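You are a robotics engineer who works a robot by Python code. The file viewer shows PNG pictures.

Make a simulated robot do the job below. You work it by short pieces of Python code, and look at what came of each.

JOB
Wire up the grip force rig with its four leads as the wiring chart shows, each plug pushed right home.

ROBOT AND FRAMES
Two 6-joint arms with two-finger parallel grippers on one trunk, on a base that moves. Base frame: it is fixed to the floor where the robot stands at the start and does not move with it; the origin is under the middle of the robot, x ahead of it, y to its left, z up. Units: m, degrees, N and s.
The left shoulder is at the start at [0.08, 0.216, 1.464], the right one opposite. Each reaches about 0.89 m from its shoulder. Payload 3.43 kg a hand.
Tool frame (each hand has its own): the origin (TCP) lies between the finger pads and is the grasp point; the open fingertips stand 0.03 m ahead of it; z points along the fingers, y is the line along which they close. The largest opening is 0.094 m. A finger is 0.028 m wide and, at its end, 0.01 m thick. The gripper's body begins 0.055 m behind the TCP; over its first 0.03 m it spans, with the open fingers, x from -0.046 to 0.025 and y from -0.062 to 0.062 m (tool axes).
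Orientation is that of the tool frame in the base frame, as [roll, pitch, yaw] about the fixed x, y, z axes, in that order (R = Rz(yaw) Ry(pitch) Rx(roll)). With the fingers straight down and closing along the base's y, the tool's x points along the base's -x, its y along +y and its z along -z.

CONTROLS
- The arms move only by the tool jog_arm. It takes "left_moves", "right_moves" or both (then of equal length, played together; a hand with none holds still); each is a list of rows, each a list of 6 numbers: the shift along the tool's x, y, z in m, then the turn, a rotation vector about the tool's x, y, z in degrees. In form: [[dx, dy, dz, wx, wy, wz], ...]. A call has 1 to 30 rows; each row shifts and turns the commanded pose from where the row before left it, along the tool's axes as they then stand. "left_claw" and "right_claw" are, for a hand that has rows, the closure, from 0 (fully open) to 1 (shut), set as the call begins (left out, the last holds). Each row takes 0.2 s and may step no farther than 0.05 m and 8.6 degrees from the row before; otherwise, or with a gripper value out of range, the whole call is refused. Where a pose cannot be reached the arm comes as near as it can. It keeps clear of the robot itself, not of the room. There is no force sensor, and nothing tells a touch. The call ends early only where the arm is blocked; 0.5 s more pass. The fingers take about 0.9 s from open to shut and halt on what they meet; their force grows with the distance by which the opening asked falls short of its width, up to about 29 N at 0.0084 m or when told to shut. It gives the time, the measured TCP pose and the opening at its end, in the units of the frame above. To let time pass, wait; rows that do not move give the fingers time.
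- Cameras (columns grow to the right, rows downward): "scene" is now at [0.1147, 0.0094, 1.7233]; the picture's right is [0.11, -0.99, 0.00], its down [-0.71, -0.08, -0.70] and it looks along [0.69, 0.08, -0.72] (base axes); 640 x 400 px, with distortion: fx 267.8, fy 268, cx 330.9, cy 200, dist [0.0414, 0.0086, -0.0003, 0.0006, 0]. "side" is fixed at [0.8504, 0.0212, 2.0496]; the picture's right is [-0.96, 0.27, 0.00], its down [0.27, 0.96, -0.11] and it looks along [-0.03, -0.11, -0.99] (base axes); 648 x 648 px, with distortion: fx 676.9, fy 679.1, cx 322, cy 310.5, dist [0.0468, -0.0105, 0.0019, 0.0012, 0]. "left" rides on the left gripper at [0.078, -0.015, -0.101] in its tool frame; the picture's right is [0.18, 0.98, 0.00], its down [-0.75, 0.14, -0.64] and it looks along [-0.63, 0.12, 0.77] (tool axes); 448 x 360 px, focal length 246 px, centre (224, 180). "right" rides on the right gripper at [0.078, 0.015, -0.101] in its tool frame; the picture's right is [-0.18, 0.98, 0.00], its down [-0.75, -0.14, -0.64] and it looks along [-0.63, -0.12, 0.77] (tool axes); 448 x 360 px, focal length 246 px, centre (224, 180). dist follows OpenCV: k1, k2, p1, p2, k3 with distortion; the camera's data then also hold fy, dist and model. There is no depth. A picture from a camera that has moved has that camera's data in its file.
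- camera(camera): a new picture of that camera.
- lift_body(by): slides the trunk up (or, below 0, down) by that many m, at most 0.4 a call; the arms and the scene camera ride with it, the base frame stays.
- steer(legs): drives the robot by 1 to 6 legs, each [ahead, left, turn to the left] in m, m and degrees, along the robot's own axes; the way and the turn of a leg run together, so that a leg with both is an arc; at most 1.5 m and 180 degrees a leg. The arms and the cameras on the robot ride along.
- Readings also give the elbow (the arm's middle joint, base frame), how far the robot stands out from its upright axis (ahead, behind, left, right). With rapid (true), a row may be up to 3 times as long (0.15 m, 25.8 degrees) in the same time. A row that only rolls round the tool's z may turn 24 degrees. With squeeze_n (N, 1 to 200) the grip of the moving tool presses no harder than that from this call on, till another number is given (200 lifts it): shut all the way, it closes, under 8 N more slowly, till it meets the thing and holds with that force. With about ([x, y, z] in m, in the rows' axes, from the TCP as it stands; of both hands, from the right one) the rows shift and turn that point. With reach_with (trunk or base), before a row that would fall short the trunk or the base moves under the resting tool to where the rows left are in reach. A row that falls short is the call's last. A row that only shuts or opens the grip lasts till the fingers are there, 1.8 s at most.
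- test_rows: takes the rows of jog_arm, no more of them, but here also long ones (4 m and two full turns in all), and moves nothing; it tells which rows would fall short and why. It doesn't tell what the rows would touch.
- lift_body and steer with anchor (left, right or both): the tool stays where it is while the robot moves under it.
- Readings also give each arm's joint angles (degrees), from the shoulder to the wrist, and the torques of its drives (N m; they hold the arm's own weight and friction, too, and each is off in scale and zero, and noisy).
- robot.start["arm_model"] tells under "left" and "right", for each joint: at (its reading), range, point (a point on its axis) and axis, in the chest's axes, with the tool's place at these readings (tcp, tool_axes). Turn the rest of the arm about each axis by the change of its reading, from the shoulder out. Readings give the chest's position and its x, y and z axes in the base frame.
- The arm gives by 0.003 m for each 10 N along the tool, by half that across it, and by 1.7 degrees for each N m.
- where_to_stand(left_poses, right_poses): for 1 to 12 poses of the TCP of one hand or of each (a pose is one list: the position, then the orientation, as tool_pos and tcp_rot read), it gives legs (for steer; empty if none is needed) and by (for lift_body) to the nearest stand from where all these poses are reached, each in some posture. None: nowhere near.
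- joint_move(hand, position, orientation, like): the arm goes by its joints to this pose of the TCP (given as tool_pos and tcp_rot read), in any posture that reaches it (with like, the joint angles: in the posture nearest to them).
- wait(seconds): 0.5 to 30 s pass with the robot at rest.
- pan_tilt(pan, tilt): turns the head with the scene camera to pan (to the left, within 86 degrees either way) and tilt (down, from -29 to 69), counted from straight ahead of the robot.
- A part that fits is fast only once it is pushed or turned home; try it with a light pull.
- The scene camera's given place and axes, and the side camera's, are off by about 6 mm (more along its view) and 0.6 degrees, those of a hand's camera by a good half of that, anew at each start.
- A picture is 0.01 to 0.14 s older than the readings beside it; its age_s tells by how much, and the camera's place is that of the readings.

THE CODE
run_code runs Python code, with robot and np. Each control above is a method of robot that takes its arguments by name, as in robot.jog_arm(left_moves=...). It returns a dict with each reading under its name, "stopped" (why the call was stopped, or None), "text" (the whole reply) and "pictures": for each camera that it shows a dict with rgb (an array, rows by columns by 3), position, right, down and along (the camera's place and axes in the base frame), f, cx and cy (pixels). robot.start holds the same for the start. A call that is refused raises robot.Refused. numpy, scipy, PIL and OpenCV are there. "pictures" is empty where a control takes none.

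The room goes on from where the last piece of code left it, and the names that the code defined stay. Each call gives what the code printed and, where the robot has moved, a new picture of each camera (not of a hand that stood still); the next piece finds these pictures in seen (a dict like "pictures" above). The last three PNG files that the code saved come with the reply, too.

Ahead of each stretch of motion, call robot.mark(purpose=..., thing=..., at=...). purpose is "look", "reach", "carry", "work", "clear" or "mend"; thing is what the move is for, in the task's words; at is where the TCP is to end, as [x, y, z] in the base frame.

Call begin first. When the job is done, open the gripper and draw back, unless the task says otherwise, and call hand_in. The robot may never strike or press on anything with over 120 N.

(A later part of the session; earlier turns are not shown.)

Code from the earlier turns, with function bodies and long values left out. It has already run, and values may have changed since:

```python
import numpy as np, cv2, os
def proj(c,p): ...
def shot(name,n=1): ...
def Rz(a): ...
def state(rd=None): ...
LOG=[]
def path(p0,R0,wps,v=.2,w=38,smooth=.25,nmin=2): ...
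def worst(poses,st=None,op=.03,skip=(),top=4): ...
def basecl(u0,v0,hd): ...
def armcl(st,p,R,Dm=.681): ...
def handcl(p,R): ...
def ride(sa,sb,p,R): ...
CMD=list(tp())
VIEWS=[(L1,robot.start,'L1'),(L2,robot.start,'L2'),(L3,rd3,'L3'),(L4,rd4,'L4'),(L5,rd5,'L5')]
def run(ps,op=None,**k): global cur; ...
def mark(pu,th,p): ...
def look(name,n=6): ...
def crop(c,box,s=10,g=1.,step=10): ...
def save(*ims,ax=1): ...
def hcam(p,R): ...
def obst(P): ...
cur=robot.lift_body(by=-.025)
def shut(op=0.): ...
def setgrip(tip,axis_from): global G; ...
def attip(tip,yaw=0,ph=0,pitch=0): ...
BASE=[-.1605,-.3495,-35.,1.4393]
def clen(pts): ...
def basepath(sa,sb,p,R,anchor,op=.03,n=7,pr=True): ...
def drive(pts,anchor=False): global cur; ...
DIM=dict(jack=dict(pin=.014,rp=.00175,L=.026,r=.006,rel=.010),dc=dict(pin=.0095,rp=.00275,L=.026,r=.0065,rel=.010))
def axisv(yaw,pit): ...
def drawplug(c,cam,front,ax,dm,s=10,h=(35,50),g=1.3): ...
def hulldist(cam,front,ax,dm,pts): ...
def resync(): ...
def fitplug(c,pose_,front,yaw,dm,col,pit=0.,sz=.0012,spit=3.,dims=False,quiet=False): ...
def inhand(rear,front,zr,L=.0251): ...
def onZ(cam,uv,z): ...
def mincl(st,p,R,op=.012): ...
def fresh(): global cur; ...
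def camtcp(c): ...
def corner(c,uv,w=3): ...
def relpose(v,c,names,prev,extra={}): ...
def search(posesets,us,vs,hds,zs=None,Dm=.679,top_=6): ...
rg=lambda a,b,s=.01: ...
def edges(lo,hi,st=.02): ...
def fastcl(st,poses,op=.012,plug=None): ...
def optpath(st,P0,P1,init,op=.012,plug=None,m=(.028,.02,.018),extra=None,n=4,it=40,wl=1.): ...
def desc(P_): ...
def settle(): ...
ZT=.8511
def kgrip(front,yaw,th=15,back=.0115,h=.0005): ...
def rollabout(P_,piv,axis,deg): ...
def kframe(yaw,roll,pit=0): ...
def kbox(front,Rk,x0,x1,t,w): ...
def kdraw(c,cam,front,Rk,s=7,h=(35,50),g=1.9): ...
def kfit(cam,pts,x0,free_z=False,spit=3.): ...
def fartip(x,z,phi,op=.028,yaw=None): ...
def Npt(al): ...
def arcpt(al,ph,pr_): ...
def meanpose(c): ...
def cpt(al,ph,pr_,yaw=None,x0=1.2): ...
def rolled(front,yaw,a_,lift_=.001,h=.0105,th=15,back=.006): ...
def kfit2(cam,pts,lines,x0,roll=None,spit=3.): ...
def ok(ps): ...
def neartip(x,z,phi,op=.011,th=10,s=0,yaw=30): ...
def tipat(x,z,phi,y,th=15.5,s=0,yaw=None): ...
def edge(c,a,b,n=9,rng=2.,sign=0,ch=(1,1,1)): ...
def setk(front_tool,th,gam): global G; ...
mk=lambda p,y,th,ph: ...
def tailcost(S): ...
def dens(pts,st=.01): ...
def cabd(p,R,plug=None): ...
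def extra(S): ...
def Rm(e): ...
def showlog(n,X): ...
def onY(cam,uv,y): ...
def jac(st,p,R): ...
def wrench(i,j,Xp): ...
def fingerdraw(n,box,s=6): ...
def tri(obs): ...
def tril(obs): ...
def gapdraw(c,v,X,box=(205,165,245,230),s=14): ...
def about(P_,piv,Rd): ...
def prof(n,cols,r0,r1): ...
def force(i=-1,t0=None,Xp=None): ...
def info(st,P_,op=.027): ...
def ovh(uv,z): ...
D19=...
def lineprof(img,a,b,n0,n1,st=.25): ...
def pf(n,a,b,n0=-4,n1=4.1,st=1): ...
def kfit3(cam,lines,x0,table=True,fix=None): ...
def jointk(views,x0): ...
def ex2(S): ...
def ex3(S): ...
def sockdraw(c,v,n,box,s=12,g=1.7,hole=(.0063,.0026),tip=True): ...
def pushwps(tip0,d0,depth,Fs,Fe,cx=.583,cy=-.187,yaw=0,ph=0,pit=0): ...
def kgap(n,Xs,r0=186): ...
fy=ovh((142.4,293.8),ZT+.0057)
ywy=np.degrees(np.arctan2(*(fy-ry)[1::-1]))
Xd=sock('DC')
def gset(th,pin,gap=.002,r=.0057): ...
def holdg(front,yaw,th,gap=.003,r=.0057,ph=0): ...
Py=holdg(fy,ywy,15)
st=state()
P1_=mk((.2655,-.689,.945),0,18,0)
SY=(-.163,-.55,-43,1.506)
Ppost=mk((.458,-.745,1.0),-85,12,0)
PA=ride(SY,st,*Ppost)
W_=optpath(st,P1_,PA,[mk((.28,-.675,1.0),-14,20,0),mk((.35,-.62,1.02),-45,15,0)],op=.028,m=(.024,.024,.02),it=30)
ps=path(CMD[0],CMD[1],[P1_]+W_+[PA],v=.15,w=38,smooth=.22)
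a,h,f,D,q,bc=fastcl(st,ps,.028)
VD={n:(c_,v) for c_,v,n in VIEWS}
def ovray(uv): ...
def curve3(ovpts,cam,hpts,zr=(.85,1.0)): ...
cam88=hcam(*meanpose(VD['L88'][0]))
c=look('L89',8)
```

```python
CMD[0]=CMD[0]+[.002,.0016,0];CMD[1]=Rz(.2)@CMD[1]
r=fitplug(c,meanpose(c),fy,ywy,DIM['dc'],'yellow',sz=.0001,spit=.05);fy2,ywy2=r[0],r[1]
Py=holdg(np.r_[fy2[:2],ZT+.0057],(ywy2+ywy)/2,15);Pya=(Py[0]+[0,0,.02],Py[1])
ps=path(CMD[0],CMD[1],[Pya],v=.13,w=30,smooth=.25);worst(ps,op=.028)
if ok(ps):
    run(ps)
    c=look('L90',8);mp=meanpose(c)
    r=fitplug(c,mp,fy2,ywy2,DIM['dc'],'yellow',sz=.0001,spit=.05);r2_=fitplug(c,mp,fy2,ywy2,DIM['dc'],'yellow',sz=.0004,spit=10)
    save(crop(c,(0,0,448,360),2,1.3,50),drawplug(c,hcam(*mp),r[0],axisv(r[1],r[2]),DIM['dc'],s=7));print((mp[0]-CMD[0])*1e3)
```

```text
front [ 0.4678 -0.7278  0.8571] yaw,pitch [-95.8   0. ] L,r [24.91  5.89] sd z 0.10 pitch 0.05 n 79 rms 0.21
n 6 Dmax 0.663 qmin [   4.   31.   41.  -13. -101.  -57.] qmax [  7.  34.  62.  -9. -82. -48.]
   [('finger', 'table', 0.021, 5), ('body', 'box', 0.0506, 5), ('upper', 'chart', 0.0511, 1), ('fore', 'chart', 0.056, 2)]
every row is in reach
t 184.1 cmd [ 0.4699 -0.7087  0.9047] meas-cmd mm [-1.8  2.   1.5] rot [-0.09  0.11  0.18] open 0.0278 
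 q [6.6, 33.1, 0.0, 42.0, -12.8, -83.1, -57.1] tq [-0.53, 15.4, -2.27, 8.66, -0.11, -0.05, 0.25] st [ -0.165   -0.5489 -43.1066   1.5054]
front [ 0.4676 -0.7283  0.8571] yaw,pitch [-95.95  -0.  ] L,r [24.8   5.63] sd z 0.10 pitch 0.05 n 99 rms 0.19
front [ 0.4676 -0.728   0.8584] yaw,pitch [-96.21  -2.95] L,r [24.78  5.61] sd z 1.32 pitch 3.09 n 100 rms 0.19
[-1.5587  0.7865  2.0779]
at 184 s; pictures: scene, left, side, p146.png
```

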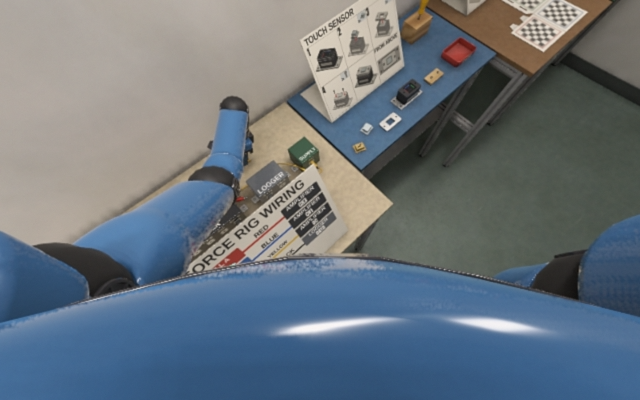

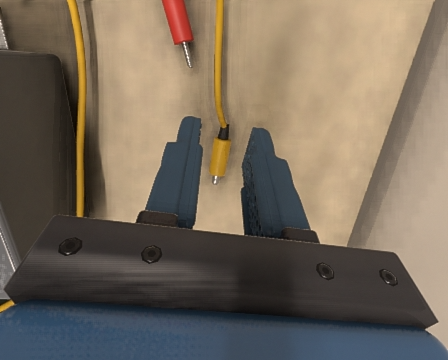

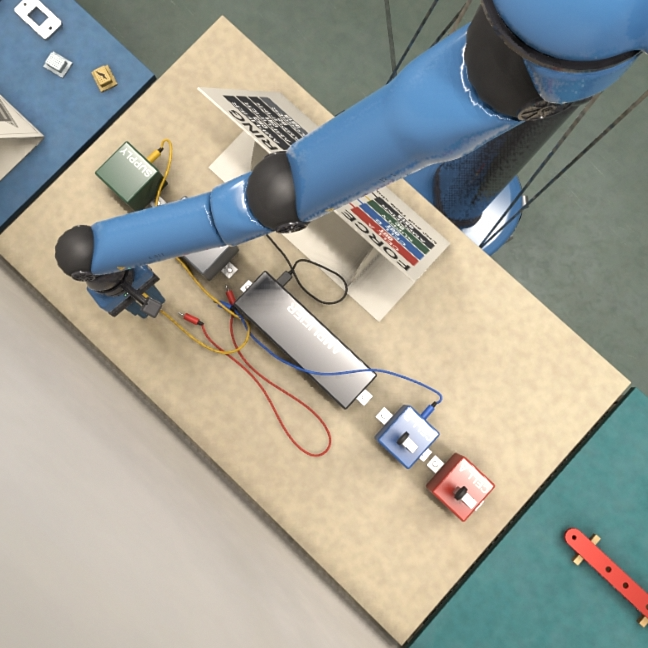

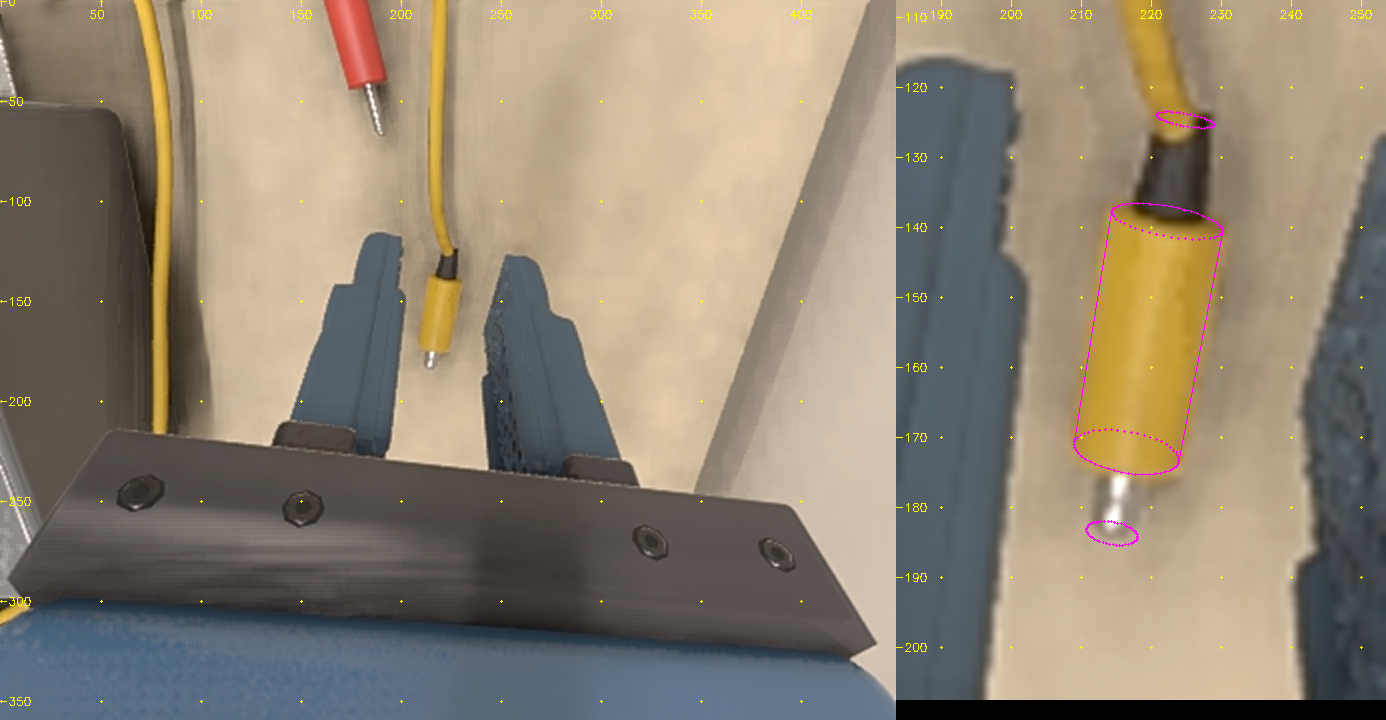

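```python
def fbox(P_,op=.0105):
    p,R=P_;F=[]
    for sg in(1,-1):
        for z_ in np.arange(-.055,.03,.002):
            for y_ in(op/2,op/2+(.02 if z_<0 else .011)): F.append((-.014,sg*y_,z_))
    return obst(p+np.array(F)@R.T)['box'].min()
def gback(th,back,pin,r=.0057):
    Pg=kgrip(np.zeros(3),0,th,back,.001);fr=Pg[1].T@(np.array([0,0,ZT+r])-Pg[0]);setgrip(fr+Pg[1].T@[pin,0,0],fr);return fr
for th_ in(12,15):
  for ph_ in(12,15,18):
    for back in(.013,.0145):
        fr=gback(th_,back,.009);Ph=attip(Xd+[.0085,0,0],0,ph_,.5);Pp=attip(Xd+[-.004,0,0],0,ph_,0)
        print(th_,ph_,back,fr.round(4),'finger %.1f'%(fbox(Ph)*1e3),handcl(*Pp),[round(armcl((-.161,-.312,-40,z),*Pp),3) for z in(1.45,1.42,1.39)])
```

```text
12 12 0.013 [-0.0257  0.      0.0227] finger 2.7 (0.0074, 'cam', 'gusset') [np.float64(0.005), np.float64(0.011), np.float64(0.017)]
12 12 0.0145 [-0.0272  0.      0.0224] finger 4.1 (0.006, 'cam', 'gusset') [np.float64(0.004), np.float64(0.01), np.float64(0.016)]
12 15 0.013 [-0.0257  0.      0.0227] finger 2.3 (0.0073, 'cam', 'gusset') [np.float64(0.01), np.float64(0.015), np.float64(0.021)]
12 15 0.0145 [-0.0272  0.      0.0224] finger 3.7 (0.0059, 'cam', 'gusset') [np.float64(0.009), np.float64(0.015), np.float64(0.021)]
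12 18 0.013 [-0.0257  0.      0.0227] finger 1.9 (0.0073, 'cam', 'gusset') [np.float64(0.016), np.float64(0.02), np.float64(0.026)]
12 18 0.0145 [-0.0272  0.      0.0224] finger 3.2 (0.0058, 'cam', 'gusset') [np.float64(0.015), np.float64(0.02), np.float64(0.025)]
15 12 0.013 [-0.0253  0.      0.0221] finger 0.3 (0.0155, 'cam', 'gusset') [np.float64(0.011), np.float64(0.017), np.float64(0.023)]
15 12 0.0145 [-0.0268  0.      0.0217] finger 1.4 (0.0141, 'cam', 'gusset') [np.float64(0.01), np.float64(0.016), np.float64(0.023)]
15 15 0.013 [-0.0253  0.      0.0221] finger -0.2 (0.0154, 'cam', 'gusset') [np.float64(0.016), np.float64(0.021), np.float64(0.027)]
15 15 0.0145 [-0.0268  0.      0.0217] finger 1.0 (0.014, 'cam', 'gusset') [np.float64(0.015), np.float64(0.021), np.float64(0.027)]
15 18 0.013 [-0.0253  0.      0.0221] finger -0.7 (0.0155, 'cam', 'gusset') [np.float64(0.021), np.float64(0.026), np.float64(0.032)]
15 18 0.0145 [-0.0268  0.      0.0217] finger 0.5 (0.014, 'cam', 'gusset') [np.float64(0.02), np.float64(0.025), np.float64(0.031)]
at 184 s; pictures: none, as the robot has not moved
```

```python
fy3=np.r_[r[0][:2],ZT+.0057];off=mp[0]-CMD[0]
Py=kgrip(fy3,-96,14,.0148,.0004);Pyc=(Py[0]-off*[1,1,.85],Py[1])
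ps=path(CMD[0],CMD[1],[Pyc],v=.05,w=15,smooth=.18);worst(ps,op=.028)
mark('reach','second yellow plug',Py[0])
if ok(ps):
    run(ps)
    c=look('L91',6);mp=meanpose(c);r=fitplug(c,mp,fy3,-96,DIM['dc'],'yellow',sz=.0001,spit=.05);rfree=fitplug(c,mp,fy3,-96,DIM['dc'],'yellow',sz=.01,spit=.05)
    ftl=mp[1].T@(r[0]-mp[0]);print('front in tool',ftl*1e3,mp[1].T@(rfree[0]-mp[0])*1e3,'corner',(mp[0]+mp[1]@[-.014,0,.03])[2]-ZT)
    if abs(ftl[1])<.004 and ftl[2]<.0235:
        shut();c2=look('L92',8)
        save(crop(c,(195,120,250,210),8,1.5,5),crop(c2,(195,120,250,210),8,1.7,5))
```

```text
n 4 Dmax 0.677 qmin [  6.  34.  29. -13. -81. -57.] qmax [  7.  38.  39. -13. -74. -56.]
   [('finger', 'table', -0.0014, 3), ('body', 'box', 0.0465, 2), ('finger', 'box', 0.0628, 0), ('fore', 'chart', 0.0631, 0)]
every row is in reach
t 185.5 cmd [ 0.4714 -0.7081  0.8822] meas-cmd mm [-1.   2.   2.2] rot [ 0.31  0.06 -0.18] open 0.0278 
 q [6.9, 36.5, 0.0, 31.5, -12.6, -75.6, -55.9] tq [-0.57, 15.07, -2.33, 8.39, -0.11, -0.11, 0.16] st [ -0.1651  -0.549  -43.1066   1.5054]
front [ 0.4686 -0.7283  0.8571] yaw,pitch [-96.26  -0.  ] L,r [24.82  5.46] sd z 0.10 pitch 0.05 n 111 rms 0.19
front [ 0.4686 -0.7281  0.8576] yaw,pitch [-96.29  -0.  ] L,r [24.81  5.44] sd z 1.17 pitch 0.05 n 111 rms 0.19
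front in tool [-26.8996   0.5976  21.5832] [-26.5444   0.543   21.1743] corner 0.0010330071980259037
t 186.2 cmd [ 0.4714 -0.7081  0.8822] meas-cmd mm [-0.9  1.8  2.5] rot [ 0.31  0.06 -0.18] open 0.011 
 q [6.9, 36.5, 0.0, 31.5, -12.6, -75.7, -55.9] tq [-0.35, 14.97, -3.06, 7.92, -0.1, -0.1, 0.18] st [ -0.165   -0.5489 -43.1066   1.5054]
at 186 s; pictures: scene, left, side, p147.png
```

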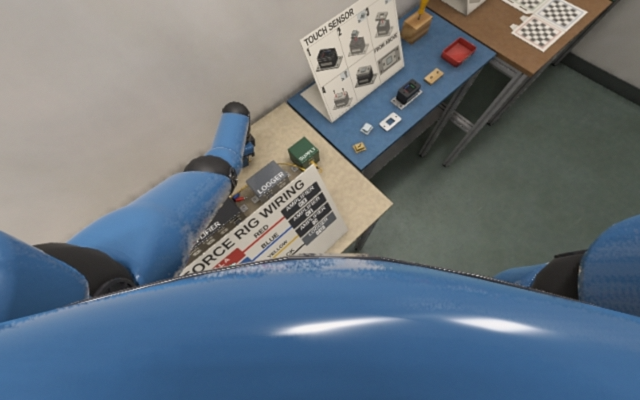

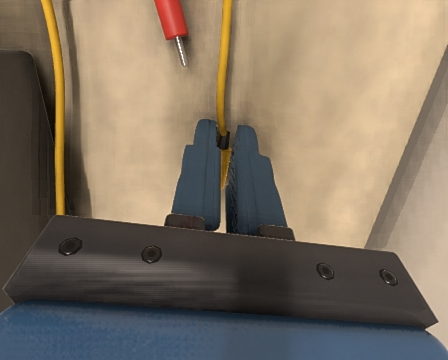

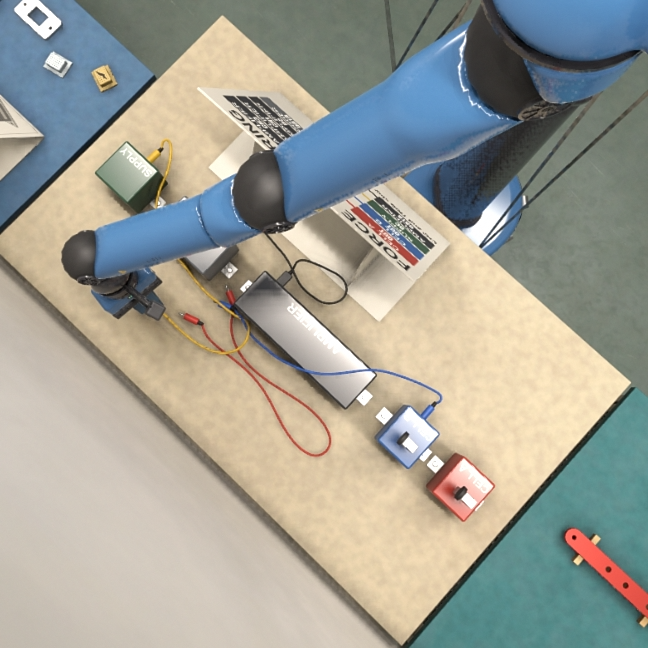

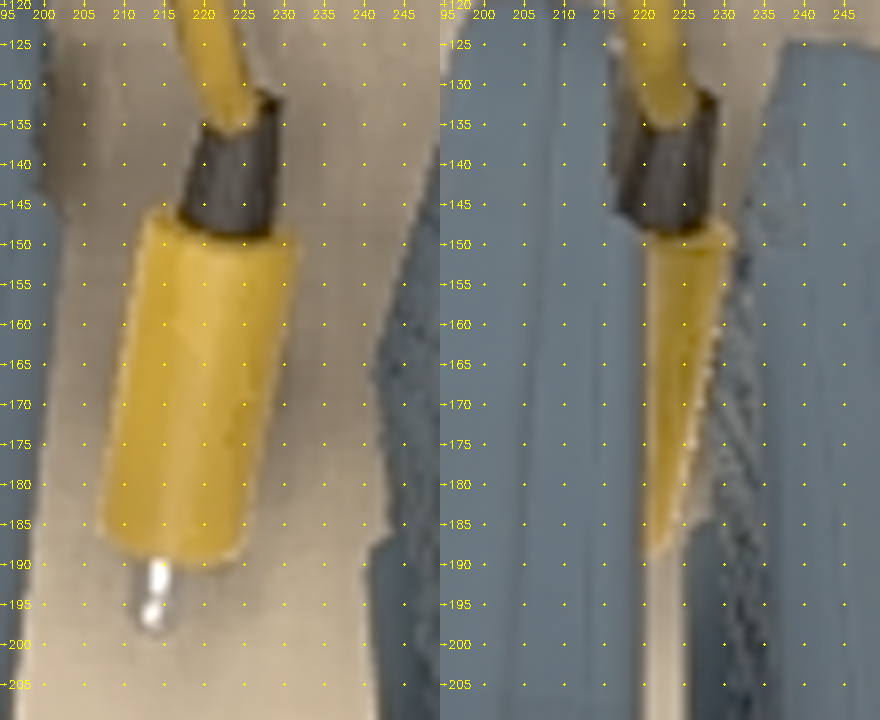

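```python
fr=np.array([-.0268,0,.0214]);setgrip(fr+.009*np.array([-np.cos(np.radians(14)),0,-np.sin(np.radians(14))]),fr);Gy=G
KP=np.array([G[0]+G[1]@[a,0,0] for a in(0,-.02,-.034,-.05)])
CMD[0]=CMD[0]+[-.001,.0018,0]
Q1=mk((.462,-.745,.945),-95,12,0);Q2=mk((.44,-.85,.995),-92,4,0)
ps=path(CMD[0],CMD[1],[(CMD[0]+[0,-.004,.02],CMD[1]),Q1,Q2],v=.11,w=30,smooth=.25);worst(ps,op=.011)
gs=attip(Xd+[.008,0,0],0,14,0)
mark('carry','yellow plug to AMP DC',gs[0])
if ok(ps):
    run(ps);d=shot('side',10);c=look('L93',4)
    save(crop(d,(150,250,280,370),8,1.3,10),crop(c,(195,120,250,210),8,1.7,5))
```

```text
n 11 Dmax 0.673 qmin [ -3.  33.  33. -12. -90. -57.] qmax [  7.  40.  50.  -3. -77. -46.]
   [('finger', 'table', 0.0039, 0), ('body', 'box', 0.046, 0), ('fore', 'chart', 0.0598, 3), ('upper', 'chart', 0.0604, 3)]
every row is in reach
t 188.9 cmd [ 0.44  -0.85   0.995] meas-cmd mm [ 1.8 -0.2  2.1] rot [0.21 0.29 0.12] open 0.011 
 q [-3.1, 41.1, 0.0, 45.5, -2.7, -89.7, -45.8] tq [-0.28, 15.81, -2.71, 10.89, 0.15, -0.07, 0.13] st [ -0.1649  -0.5488 -43.1066   1.5054]
at 190 s; pictures: scene, left, side, p148.png
```

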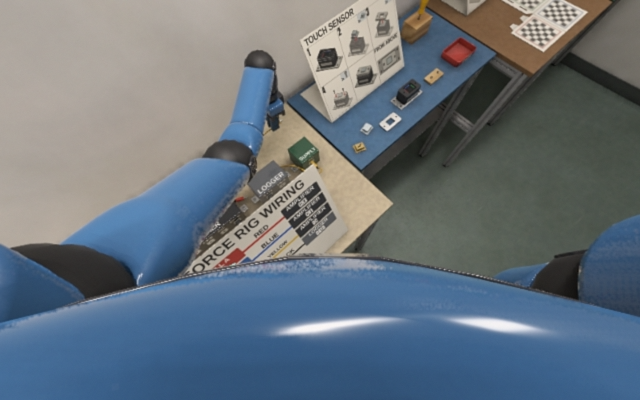

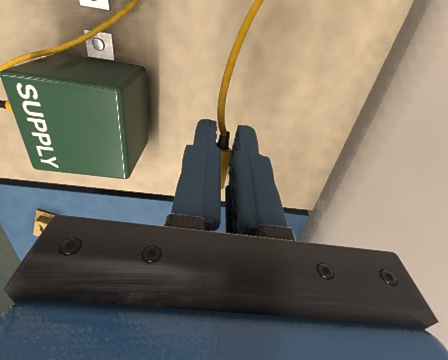

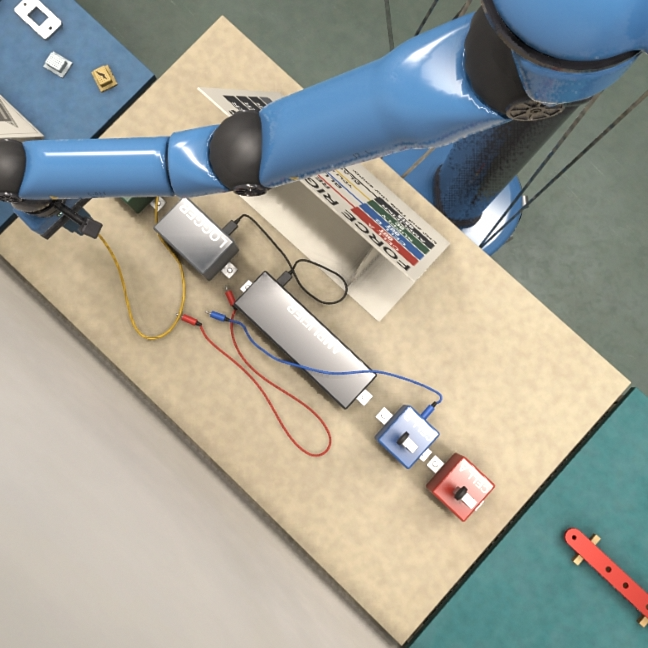

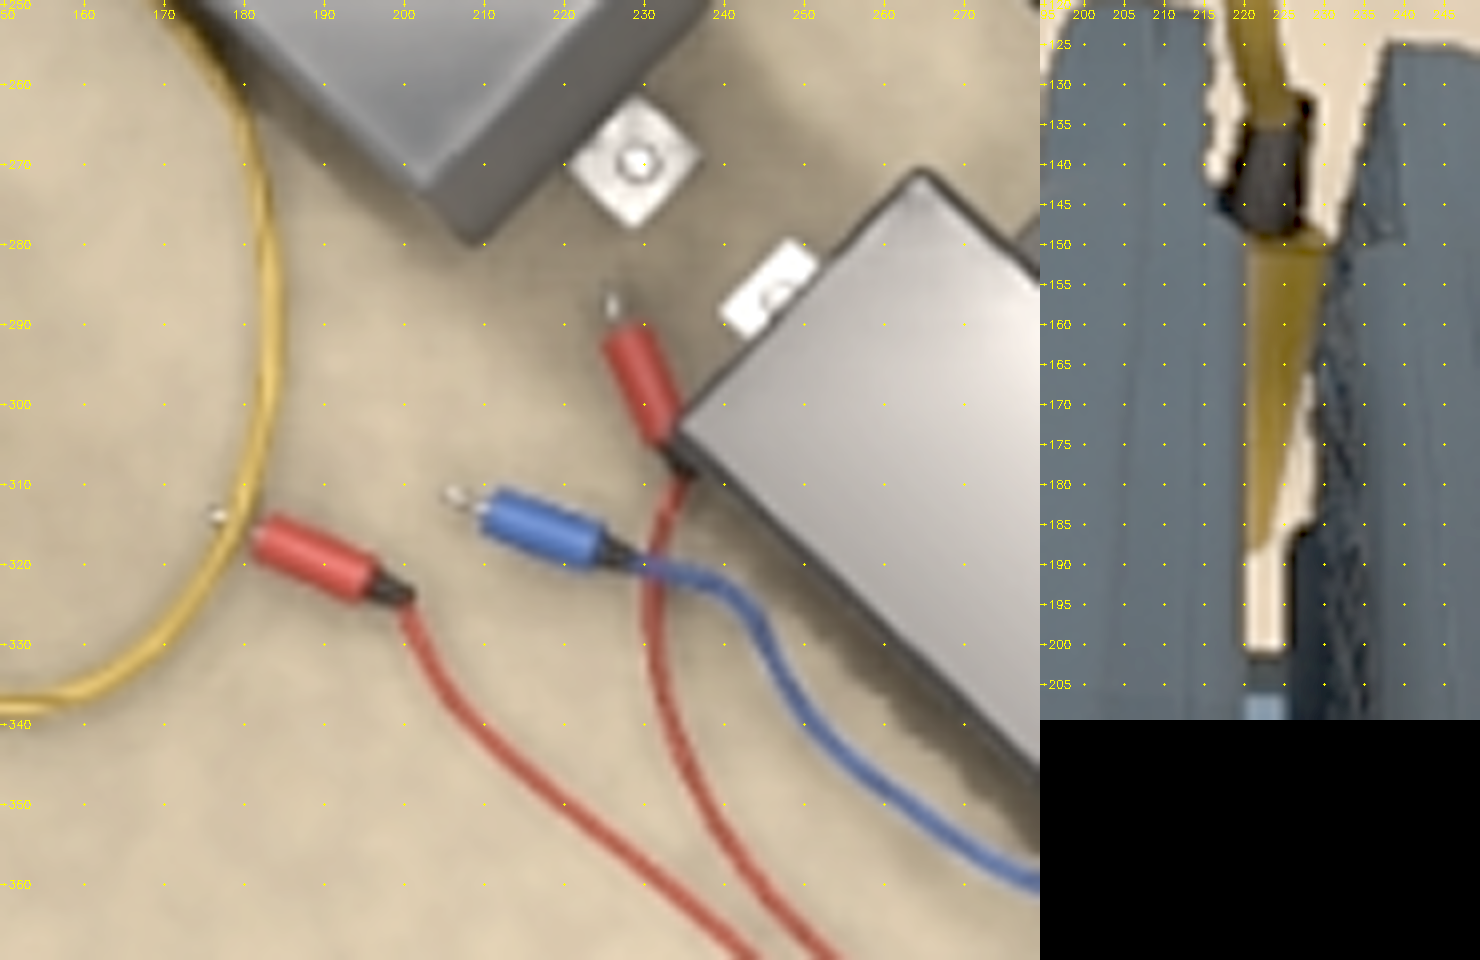

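```python
st=state();SD=(-.161,-.313,-40,1.506);SD2=(-.161,-.313,-40,1.425)
for PC in[mk((.345,-.80,1.11),-30,0,8),mk((.335,-.82,1.10),-20,0,8),mk((.33,-.83,1.11),-15,2,12),mk((.32,-.83,1.10),-10,4,12)]:
    print(desc(PC),info(st,PC,.011));q_=basepath(st,SD,*PC,False,op=.011);print('  after',desc(q_),info(SD,q_,.011),'\n  lowered',info(SD2,(q_[0]+[0,0,-.081],q_[1]),.011))
Ppre=attip(Xd+[-.004,0,0],0,14,0);print(desc(Ppre),info(SD2,Ppre,.011),fbox(attip(Xd+[.0085,0,0],0,14,.5)))
```

```text
([0.345, -0.8, 1.11], 'yaw -30 th 0 ph 8') D 0.497 q [  -3.   21.  100.    9. -118.   20.] body 0.195 self False [(0.0165, 'upper', 'chart'), (0.0266, 'fore', 'chart')]
ride [ 0.362 -0.536  1.111] worst (0.016, 'upper', 'chart') Dmax 0.497 q6 -118 leg 0.03 rod 0.007
  after ([0.362, -0.536, 1.111], 'yaw -27 th 0 ph 8') D 0.497 q [  -3.   21.  100.    9. -118.   20.] body 0.195 self False [(0.0374, 'fore', 'chart'), (0.0488, 'upper', 'chart')] 
  lowered D 0.497 q [  -3.   21.  100.    9. -118.   20.] body 0.195 self False [(0.0081, 'fore', 'chart'), (0.0221, 'upper', 'chart')]
([0.335, -0.82, 1.1], 'yaw -20 th -0 ph 8') D 0.504 q [  -6.   21.   98.    8. -115.   32.] body 0.190 self False [(0.0186, 'upper', 'chart'), (0.022, 'fore', 'chart')]
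ride [ 0.353 -0.557  1.101] worst (0.0177, 'upper', 'chart') Dmax 0.504 q6 -115 leg 0.03 rod 0.007
  after ([0.353, -0.557, 1.101], 'yaw -17 th 0 ph 8') D 0.504 q [  -6.   21.   98.    8. -115.   32.] body 0.190 self False [(0.0296, 'fore', 'chart'), (0.0461, 'upper', 'chart')] 
  lowered D 0.504 q [  -6.   21.   98.    8. -115.   32.] body 0.190 self False [(-0.0018, 'fore', 'chart'), (0.0176, 'upper', 'chart')]
([0.33, -0.83, 1.11], 'yaw -15 th 2 ph 12') D 0.501 q [  -5.   22.   98.   12. -115.   39.] body 0.193 self False [(0.0188, 'upper', 'chart'), (0.0254, 'fore', 'chart')]
ride [ 0.348 -0.567  1.111] worst (0.018, 'upper', 'chart') Dmax 0.501 q6 -115 leg 0.03 rod 0.007
  after ([0.348, -0.567, 1.111], 'yaw -12 th 2 ph 12') D 0.501 q [  -5.   22.   98.   12. -115.   39.] body 0.193 self False [(0.0327, 'fore', 'chart'), (0.0457, 'upper', 'chart')] 
  lowered D 0.501 q [  -5.   22.   98.   12. -115.   39.] body 0.193 self False [(-0.0007, 'fore', 'chart'), (0.0164, 'upper', 'chart')]
([0.32, -0.83, 1.1], 'yaw -10 th 4 ph 12') D 0.502 q [  -6.   20.   98.   13. -114.   44.] body 0.186 self False [(0.018, 'upper', 'chart'), (0.0192, 'fore', 'chart')]
ride [ 0.338 -0.567  1.101] worst (0.017, 'upper', 'chart') Dmax 0.502 q6 -114 leg 0.03 rod 0.007
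  after ([0.338, -0.567, 1.101], 'yaw -7 th 4 ph 12') D 0.502 q [  -6.   20.   98.   13. -114.   44.] body 0.186 self False [(0.0279, 'fore', 'chart'), (0.0476, 'upper', 'chart')] 
  lowered D 0.502 q [  -6.   20.   98.   13. -114.   44.] body 0.186 self False [(-0.0023, 'fore', 'chart'), (0.0209, 'upper', 'chart')]
([0.257, -0.502, 0.917], 'yaw 0 th 14 ph 14') D 0.486 q [  -4.    3.  102.   20. -105.   47.] body 0.130 self True [(0.0112, 'cam', 'gusset'), (0.0145, 'finger', 'box')] 0.0018937918054445103
at 190 s; pictures: none, as the robot has not moved
```

```python
for PC in[mk((.30,-.93,1.10),-20,4,8),mk((.295,-.92,1.115),-20,3,10),mk((.31,-.92,1.11),-25,3,8)]:
    print(desc(PC),info(st,PC,.011));q_=basepath(st,SD,*PC,False,op=.011);print('  after',desc(q_),info(SD,q_,.011))
for PH in[mk((.295,-.485,1.10),0,4,14),mk((.29,-.49,1.08),0,6,16),mk((.285,-.495,1.07),0,8,17),mk((.29,-.49,1.065),0,8,15)]:
    print(desc(PH),info(SD,PH,.011));basepath(SD,SD2,*PH,False,op=.011)
SD3=(-.161,-.313,-40,1.44);print(info(SD3,Ppre,.011),armcl(SD3,*Ppre),armcl(SD2,*Ppre))
fb=ovh((210.5,313.2),ZT+.0057);rb=ovh((223.8,318),ZT+.0057);ywb=np.degrees(np.arctan2(*(fb-rb)[1::-1]));print(fb,ywb)
for z in(1.44,1.425,1.41): print(z,info((-.161,-.313,-40,z),kgrip(fb,ywb,8,.011,.0005)))
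```

```text
([0.3, -0.93, 1.1], 'yaw -20 th 4 ph 8') D 0.579 q [ -15.   34.   77.    9. -109.   41.] body 0.222 self True [(0.0563, 'fore', 'chart'), (0.0569, 'upper', 'chart')]
ride [ 0.324 -0.668  1.101] worst (0.0563, 'fore', 'chart') Dmax 0.579 q6 -109 leg 0.03 rod 0.007
  after ([0.324, -0.668, 1.101], 'yaw -17 th 4 ph 8') D 0.579 q [ -15.   34.   77.    9. -109.   41.] body 0.222 self True [(0.0564, 'upper', 'chart'), (0.0591, 'fore', 'chart')]
([0.295, -0.92, 1.115], 'yaw -20 th 3 ph 10') D 0.556 q [ -15.   31.   84.   10. -111.   42.] body 0.214 self True [(0.0488, 'upper', 'chart'), (0.0514, 'fore', 'chart')]
ride [ 0.318 -0.659  1.116] worst (0.048, 'upper', 'chart') Dmax 0.556 q6 -111 leg 0.03 rod 0.007
  after ([0.318, -0.659, 1.116], 'yaw -17 th 3 ph 10') D 0.556 q [ -15.   31.   84.   10. -111.   42.] body 0.214 self True [(0.0483, 'upper', 'chart'), (0.0538, 'fore', 'chart')]
([0.31, -0.92, 1.11], 'yaw -25 th 3 ph 8') D 0.572 q [ -14.   34.   79.    9. -111.   35.] body 0.225 self True [(0.0558, 'upper', 'chart'), (0.0589, 'fore', 'chart')]
ride [ 0.333 -0.658  1.111] worst (0.0556, 'upper', 'chart') Dmax 0.572 q6 -111 leg 0.03 rod 0.007
  after ([0.333, -0.658, 1.111], 'yaw -22 th 3 ph 8') D 0.572 q [ -14.   34.   79.    9. -111.   35.] body 0.225 self True [(0.0556, 'upper', 'chart'), (0.0622, 'fore', 'chart')]
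([0.295, -0.485, 1.1], 'yaw 0 th 4 ph 14') D 0.415 q [  -1.    6.  118.   15. -117.   48.] body 0.141 self False [(0.056, 'fore', 'chart'), (0.0763, 'cam', 'chart')]
ride [ 0.295 -0.485  1.019] worst (0.0137, 'fore', 'chart') Dmax 0.415 q6 -117 leg 0.03 rod 0.007
([0.29, -0.49, 1.08], 'yaw -0 th 6 ph 16') D 0.427 q [  -1.    5.  116.   17. -113.   48.] body 0.137 self False [(0.0528, 'fore', 'chart'), (0.0587, 'cam', 'chart')]
ride [ 0.29  -0.49   0.999] worst (0.0142, 'fore', 'chart') Dmax 0.427 q6 -113 leg 0.03 rod 0.007
([0.285, -0.495, 1.07], 'yaw -0 th 8 ph 17') D 0.436 q [  -1.    4.  114.   20. -112.   48.] body 0.136 self True [(0.0492, 'fore', 'chart'), (0.051, 'cam', 'chart')]
ride [ 0.285 -0.495  0.989] worst (0.0141, 'fore', 'chart') Dmax 0.436 q6 -112 leg 0.03 rod 0.007
([0.29, -0.49, 1.065], 'yaw -0 th 8 ph 15') D 0.442 q [  -0.    5.  112.   18. -113.   47.] body 0.138 self True [(0.0477, 'fore', 'chart'), (0.0492, 'cam', 'chart')]
ride [ 0.29  -0.49   0.984] worst (0.0154, 'fore', 'chart') Dmax 0.442 q6 -113 leg 0.03 rod 0.007
D 0.496 q [  -4.    2.  100.   20. -102.   46.] body 0.129 self True [(0.0112, 'cam', 'gusset'), (0.0132, 'fore', 'chart')] 0.01324507392440652 0.016000206009407207
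[ 0.4094 -0.6152  0.8568] -66.74086009526184
1.44 D 0.666 q [ -9.  40.  39.  -2. -86. -18.] body 0.263 self True [(0.0004, 'finger', 'box'), (0.0133, 'body', 'box')]
1.425 D 0.659 q [ -9.  39.  44.  -2. -90. -18.] body 0.257 self True [(0.0004, 'finger', 'box'), (0.0027, 'upper', 'chart')]
1.41 D 0.651 q [ -9.  38.  48.  -2. -94. -18.] body 0.253 self True [(-0.0148, 'upper', 'chart'), (0.0004, 'finger', 'box')]
at 190 s; pictures: none, as the robot has not moved
```

```python
PC=mk((.30,-.93,1.10),-20,4,8)
ps=path(CMD[0],CMD[1],[mk((.385,-.895,1.07),-62,2,3),PC],v=.13,w=36,smooth=.25)
a,h,f,D,q,bc=fastcl(st,ps,.011,KP);print(a.min(),h.min(),f.min(),q[:,4].min(),D.max())
mark('carry','yellow plug to AMP DC',gs[0])
if ok(ps) and a.min()>.03:
    run(ps);d=shot('side',4);d0=d
    if not cur['stopped']:
        drive([SD[:3]]);resync();c=look('L94',6);d=shot('side',6)
        save(crop(d0,(40,100,290,370),3,1.2,50),crop(d,(90,100,340,370),3,1.2,50),crop(c,(195,120,250,210),8,1.7,5))
```

```text
0.056348729767240285 0.1045698147222302 0.0627546329593911 -108.71668662220625 0.6520945344806076
every row is in reach
t 192.4 cmd [ 0.3  -0.93  1.1 ] meas-cmd mm [ 0.3 -1.1  1.6] rot [0.32 0.24 0.04] open 0.011 
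 q [-15.5, 33.9, 0.0, 77.0, 9.3, -109.1, 41.6] tq [-0.76, 15.44, -2.19, 9.63, 0.35, -0.11, 0.13] st [ -0.1651  -0.549  -43.1066   1.5054]
drive t 195.0 None [ -0.1564  -0.3107 -39.956    1.505 ] [-0.837, 0.003] meas-cmd [ 0.1 -2.5  1.3] [ 0.19  0.19 -0.11]
fk-cmd [ 0.3 -2.2  1.8] meas-cmd [ 0.1 -2.5  1.3]
at 196 s; pictures: scene, right, left, side, p149.png
```

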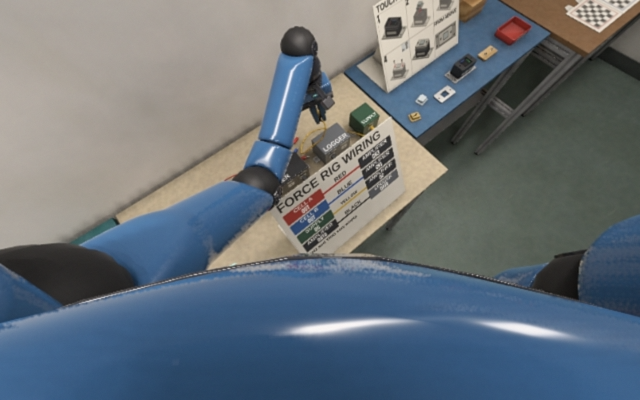

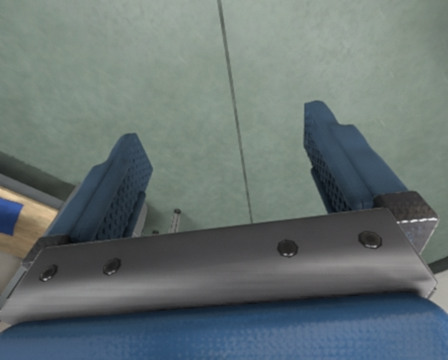

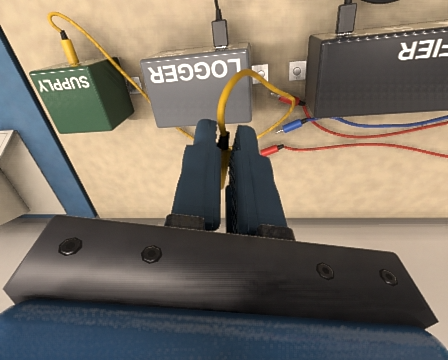

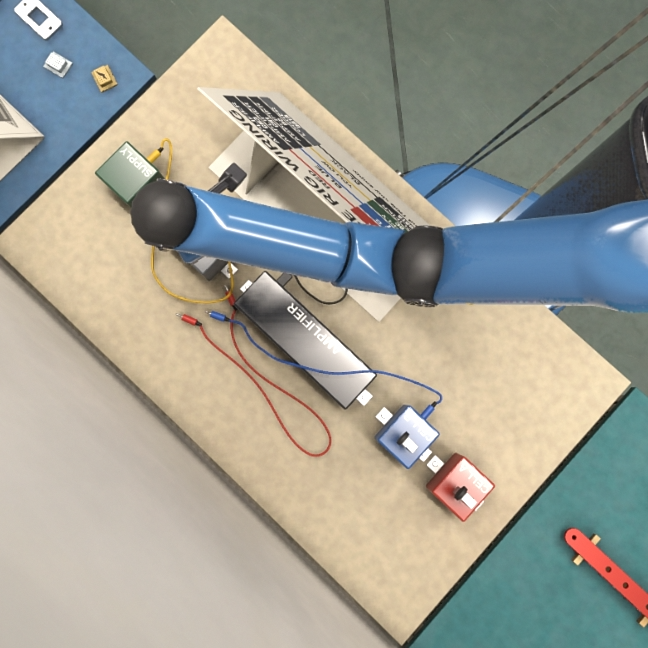

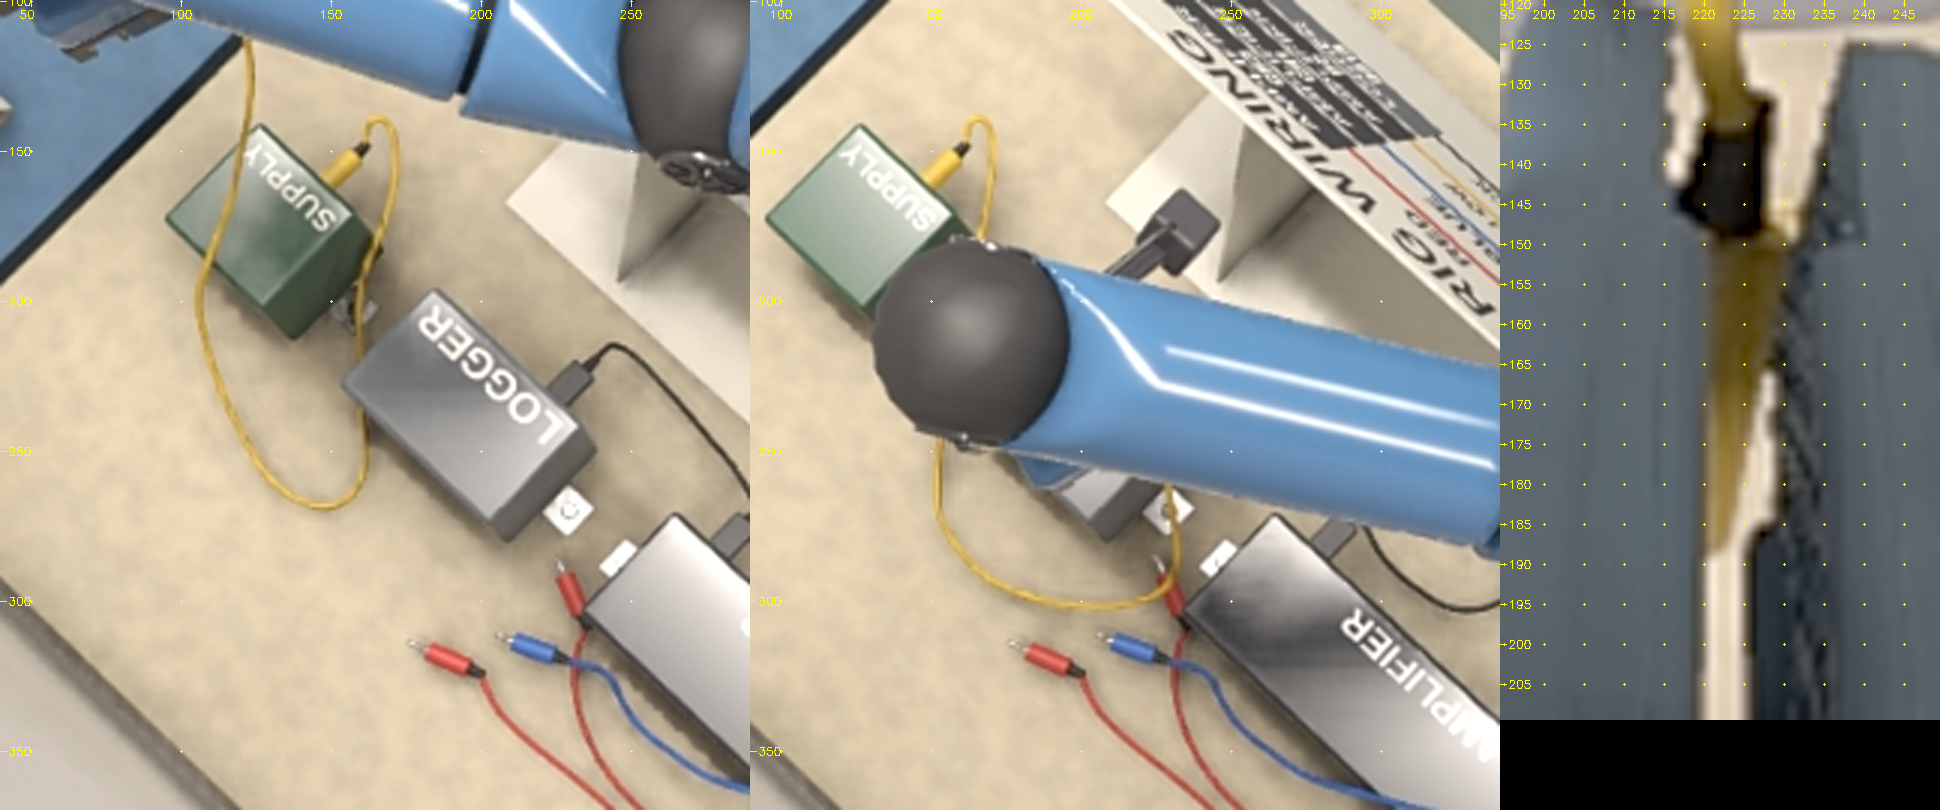

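```python
D21=d;print(basecl(*state()[:3]),cur['text'][-900:])
save(crop(D19,(390,0,648,260),4,1.5,20),crop(D21,(390,0,648,260),4,1.5,20))
```

```text
(np.float64(0.026396902390383847), np.float64(0.02956639485600257), np.float64(0.002013350421830845)) t: 195.0
left_tool_pos: [0.9552, -0.2438, 1.1013]
left_tcp_rot: [-172.1, -4.2, -166.2]
left_opening: 0.011
left_joint angles: [-15.4, 33.9, 0.0, 76.9, 9.3, -109.1, 41.5]
left_joint torques: [-0.65, 15.27, -2.52, 10.2, 0.39, 0.08, 0.1]
left_elbow: [0.6802, -0.0897, 1.2255]
right_tool_pos: [0.3896, -0.8076, 1.0082]
right_tcp_rot: [-179.9, 0.1, 81.3]
right_opening: 0.094
right_joint angles: [83.3, 6.1, 0.0, 102.0, -0.1, -108.0, 6.7]
right_joint torques: [0.46, 12.91, -0.07, 6.23, 0.04, 0.12, -0.01]
right_elbow: [0.3988, -0.4971, 1.1524]
trunk travel left (down, up): [-0.837, 0.003]
robot x, y, heading: [0.3583, -0.1935, -8.6]
stands out: [0.652, 0.362, 0.357, 0.647]
chest position: [0.3561, -0.1926, 1.505]
chest axes: [[0.9886, -0.1505, 0.0003], [0.1505, 0.9886, -0.0006], [-0.0002, 0.0007, 1.0]]
head pan, tilt: [0.0, 68.8]
at 196 s; pictures: none, as the robot has not moved
```

```python
save(crop(D19,(390,0,648,260),3,1.5,20),crop(D21,(390,0,648,260),3,1.5,20))
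```

```text
at 196 s; pictures: p151.png
```

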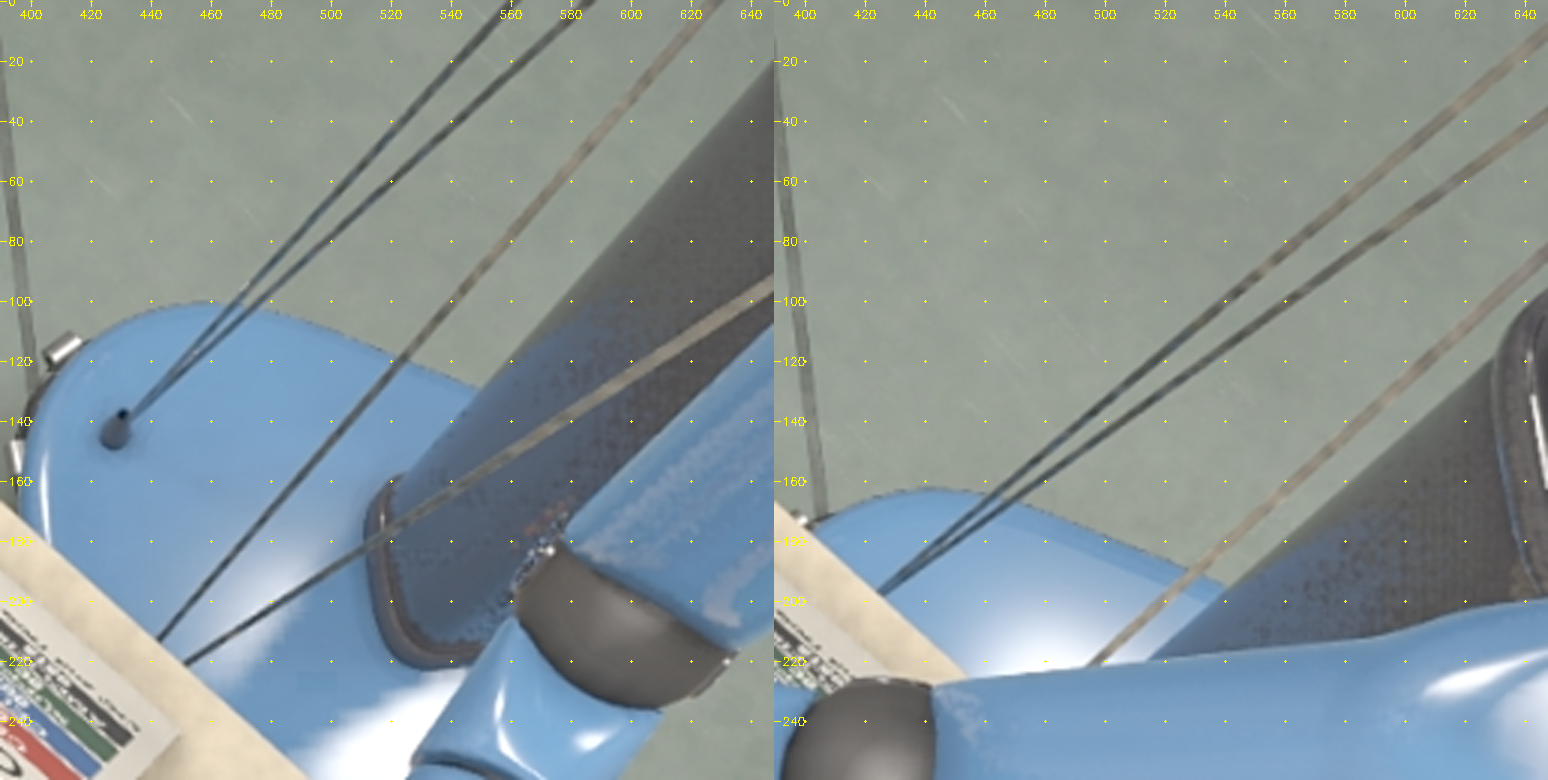

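```python
CMD[0]=CMD[0]+[0,-.002,0];st=state();SD=st
PH=mk((.29,-.49,1.065),0,8,15);PH=(PH[0],PH[1]@Rz(-20));print(desc(PH),info(st,PH,.011))
ps=path(CMD[0],CMD[1],[mk((.31,-.57,1.095),10,4,10),PH],v=.13,w=32,smooth=.25)
a,h,f,D,q,bc=fastcl(st,ps,.011,KP);print(a.min(),h.min(),f.min(),q[:,4].min(),bc.min())
if ok(ps) and a.min()>.03 and q[:,4].min()>-114.5:
    run(ps);c=look('L95',6);d=shot('side',6)
    save(crop(c,(0,0,448,360),2,1.3,50),crop(d,(130,130,380,370),3,1.2,50))
```

```text
([0.29, -0.49, 1.065], 'yaw 20 th 13 ph 11') D 0.440 q [  -1.    5.  113.   18. -113.   68.] body 0.137 self True [(0.0485, 'fore', 'chart'), (0.0588, 'cam', 'chart')]
0.02000029280865734 0.05877469795212945 0.09691583029730835 -113.18254505184127 0.13654507873391283
every row is in reach
at 196 s; pictures: scene, side
```

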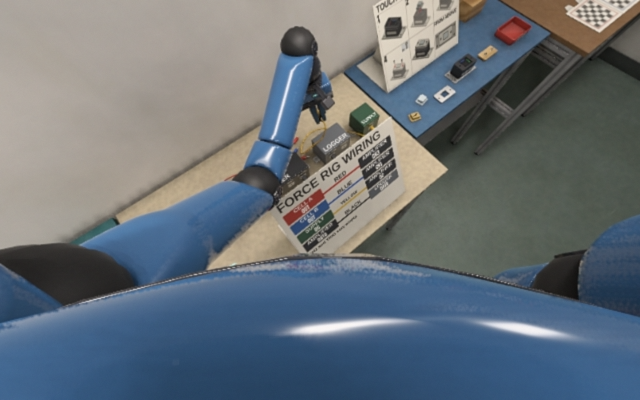

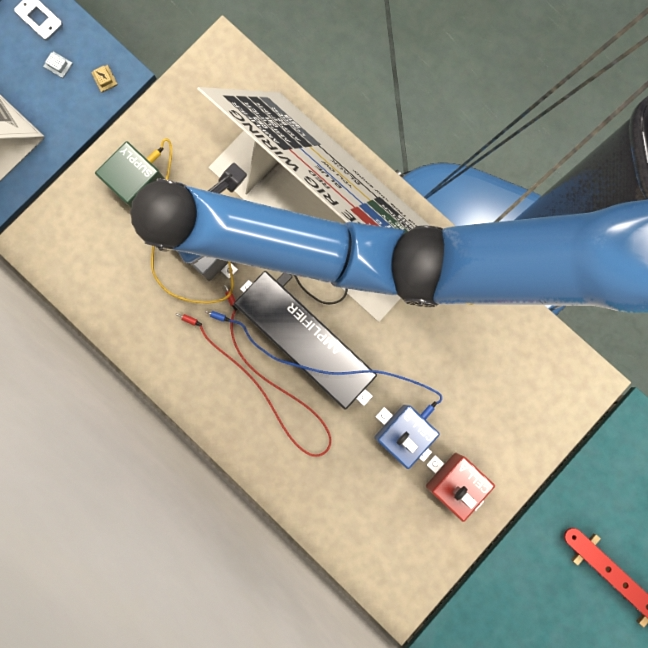

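```python
ps=path(CMD[0],CMD[1],[mk((.33,-.585,1.108),8,3,9),mk((.315,-.525,1.09),16,8,11),PH],v=.13,w=32,smooth=.25)
a,h,f,D,q,bc=fastcl(st,ps,.011,KP);print(a.round(3),h.min(),f.min(),q[:,4].min(),bc.min())
if ok(ps) and a.min()>.024 and q[:,4].min()>-115:
    run(ps);c=look('L95',6);d=shot('side',6)
    save(crop(c,(0,0,448,360),2,1.3,50),crop(d,(130,130,380,370),3,1.2,50))
```

```text
[0.052 0.044 0.039 0.032 0.026 0.024 0.03  0.037 0.043 0.047 0.048] 0.05877469795212945 0.09691583029730835 -114.53790305130333 0.13654507873391283
every row is in reach
at 196 s; pictures: scene, side
```

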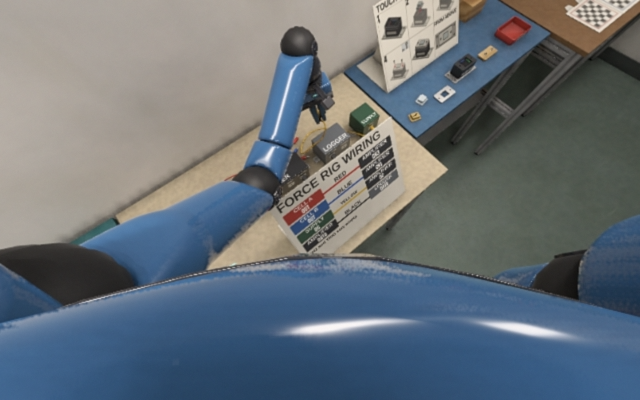

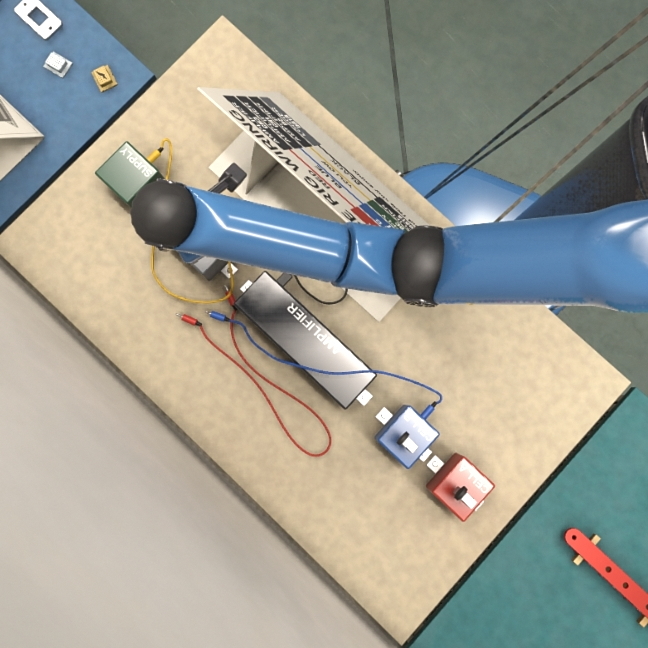

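```python
if ok(ps):
    run(ps);c=look('L95',6);d=shot('side',6)
    save(crop(c,(0,0,448,360),2,1.3,50),crop(d,(130,130,380,370),3,1.2,50))
```

```text
every row is in reach
t 198.2 cmd [ 0.29  -0.49   1.065] meas-cmd mm [-0.2 -0.8  1.2] rot [ 0.17  0.26 -0.13] open 0.011 
 q [-1.0, 5.0, 0.0, 112.7, 18.2, -113.3, 67.7] tq [-1.09, 8.53, -2.39, 9.64, 0.57, 0.09, 0.1] st [ -0.157   -0.3117 -39.9673   1.5055]
at 198 s; pictures: scene, left, side, p152.png
```

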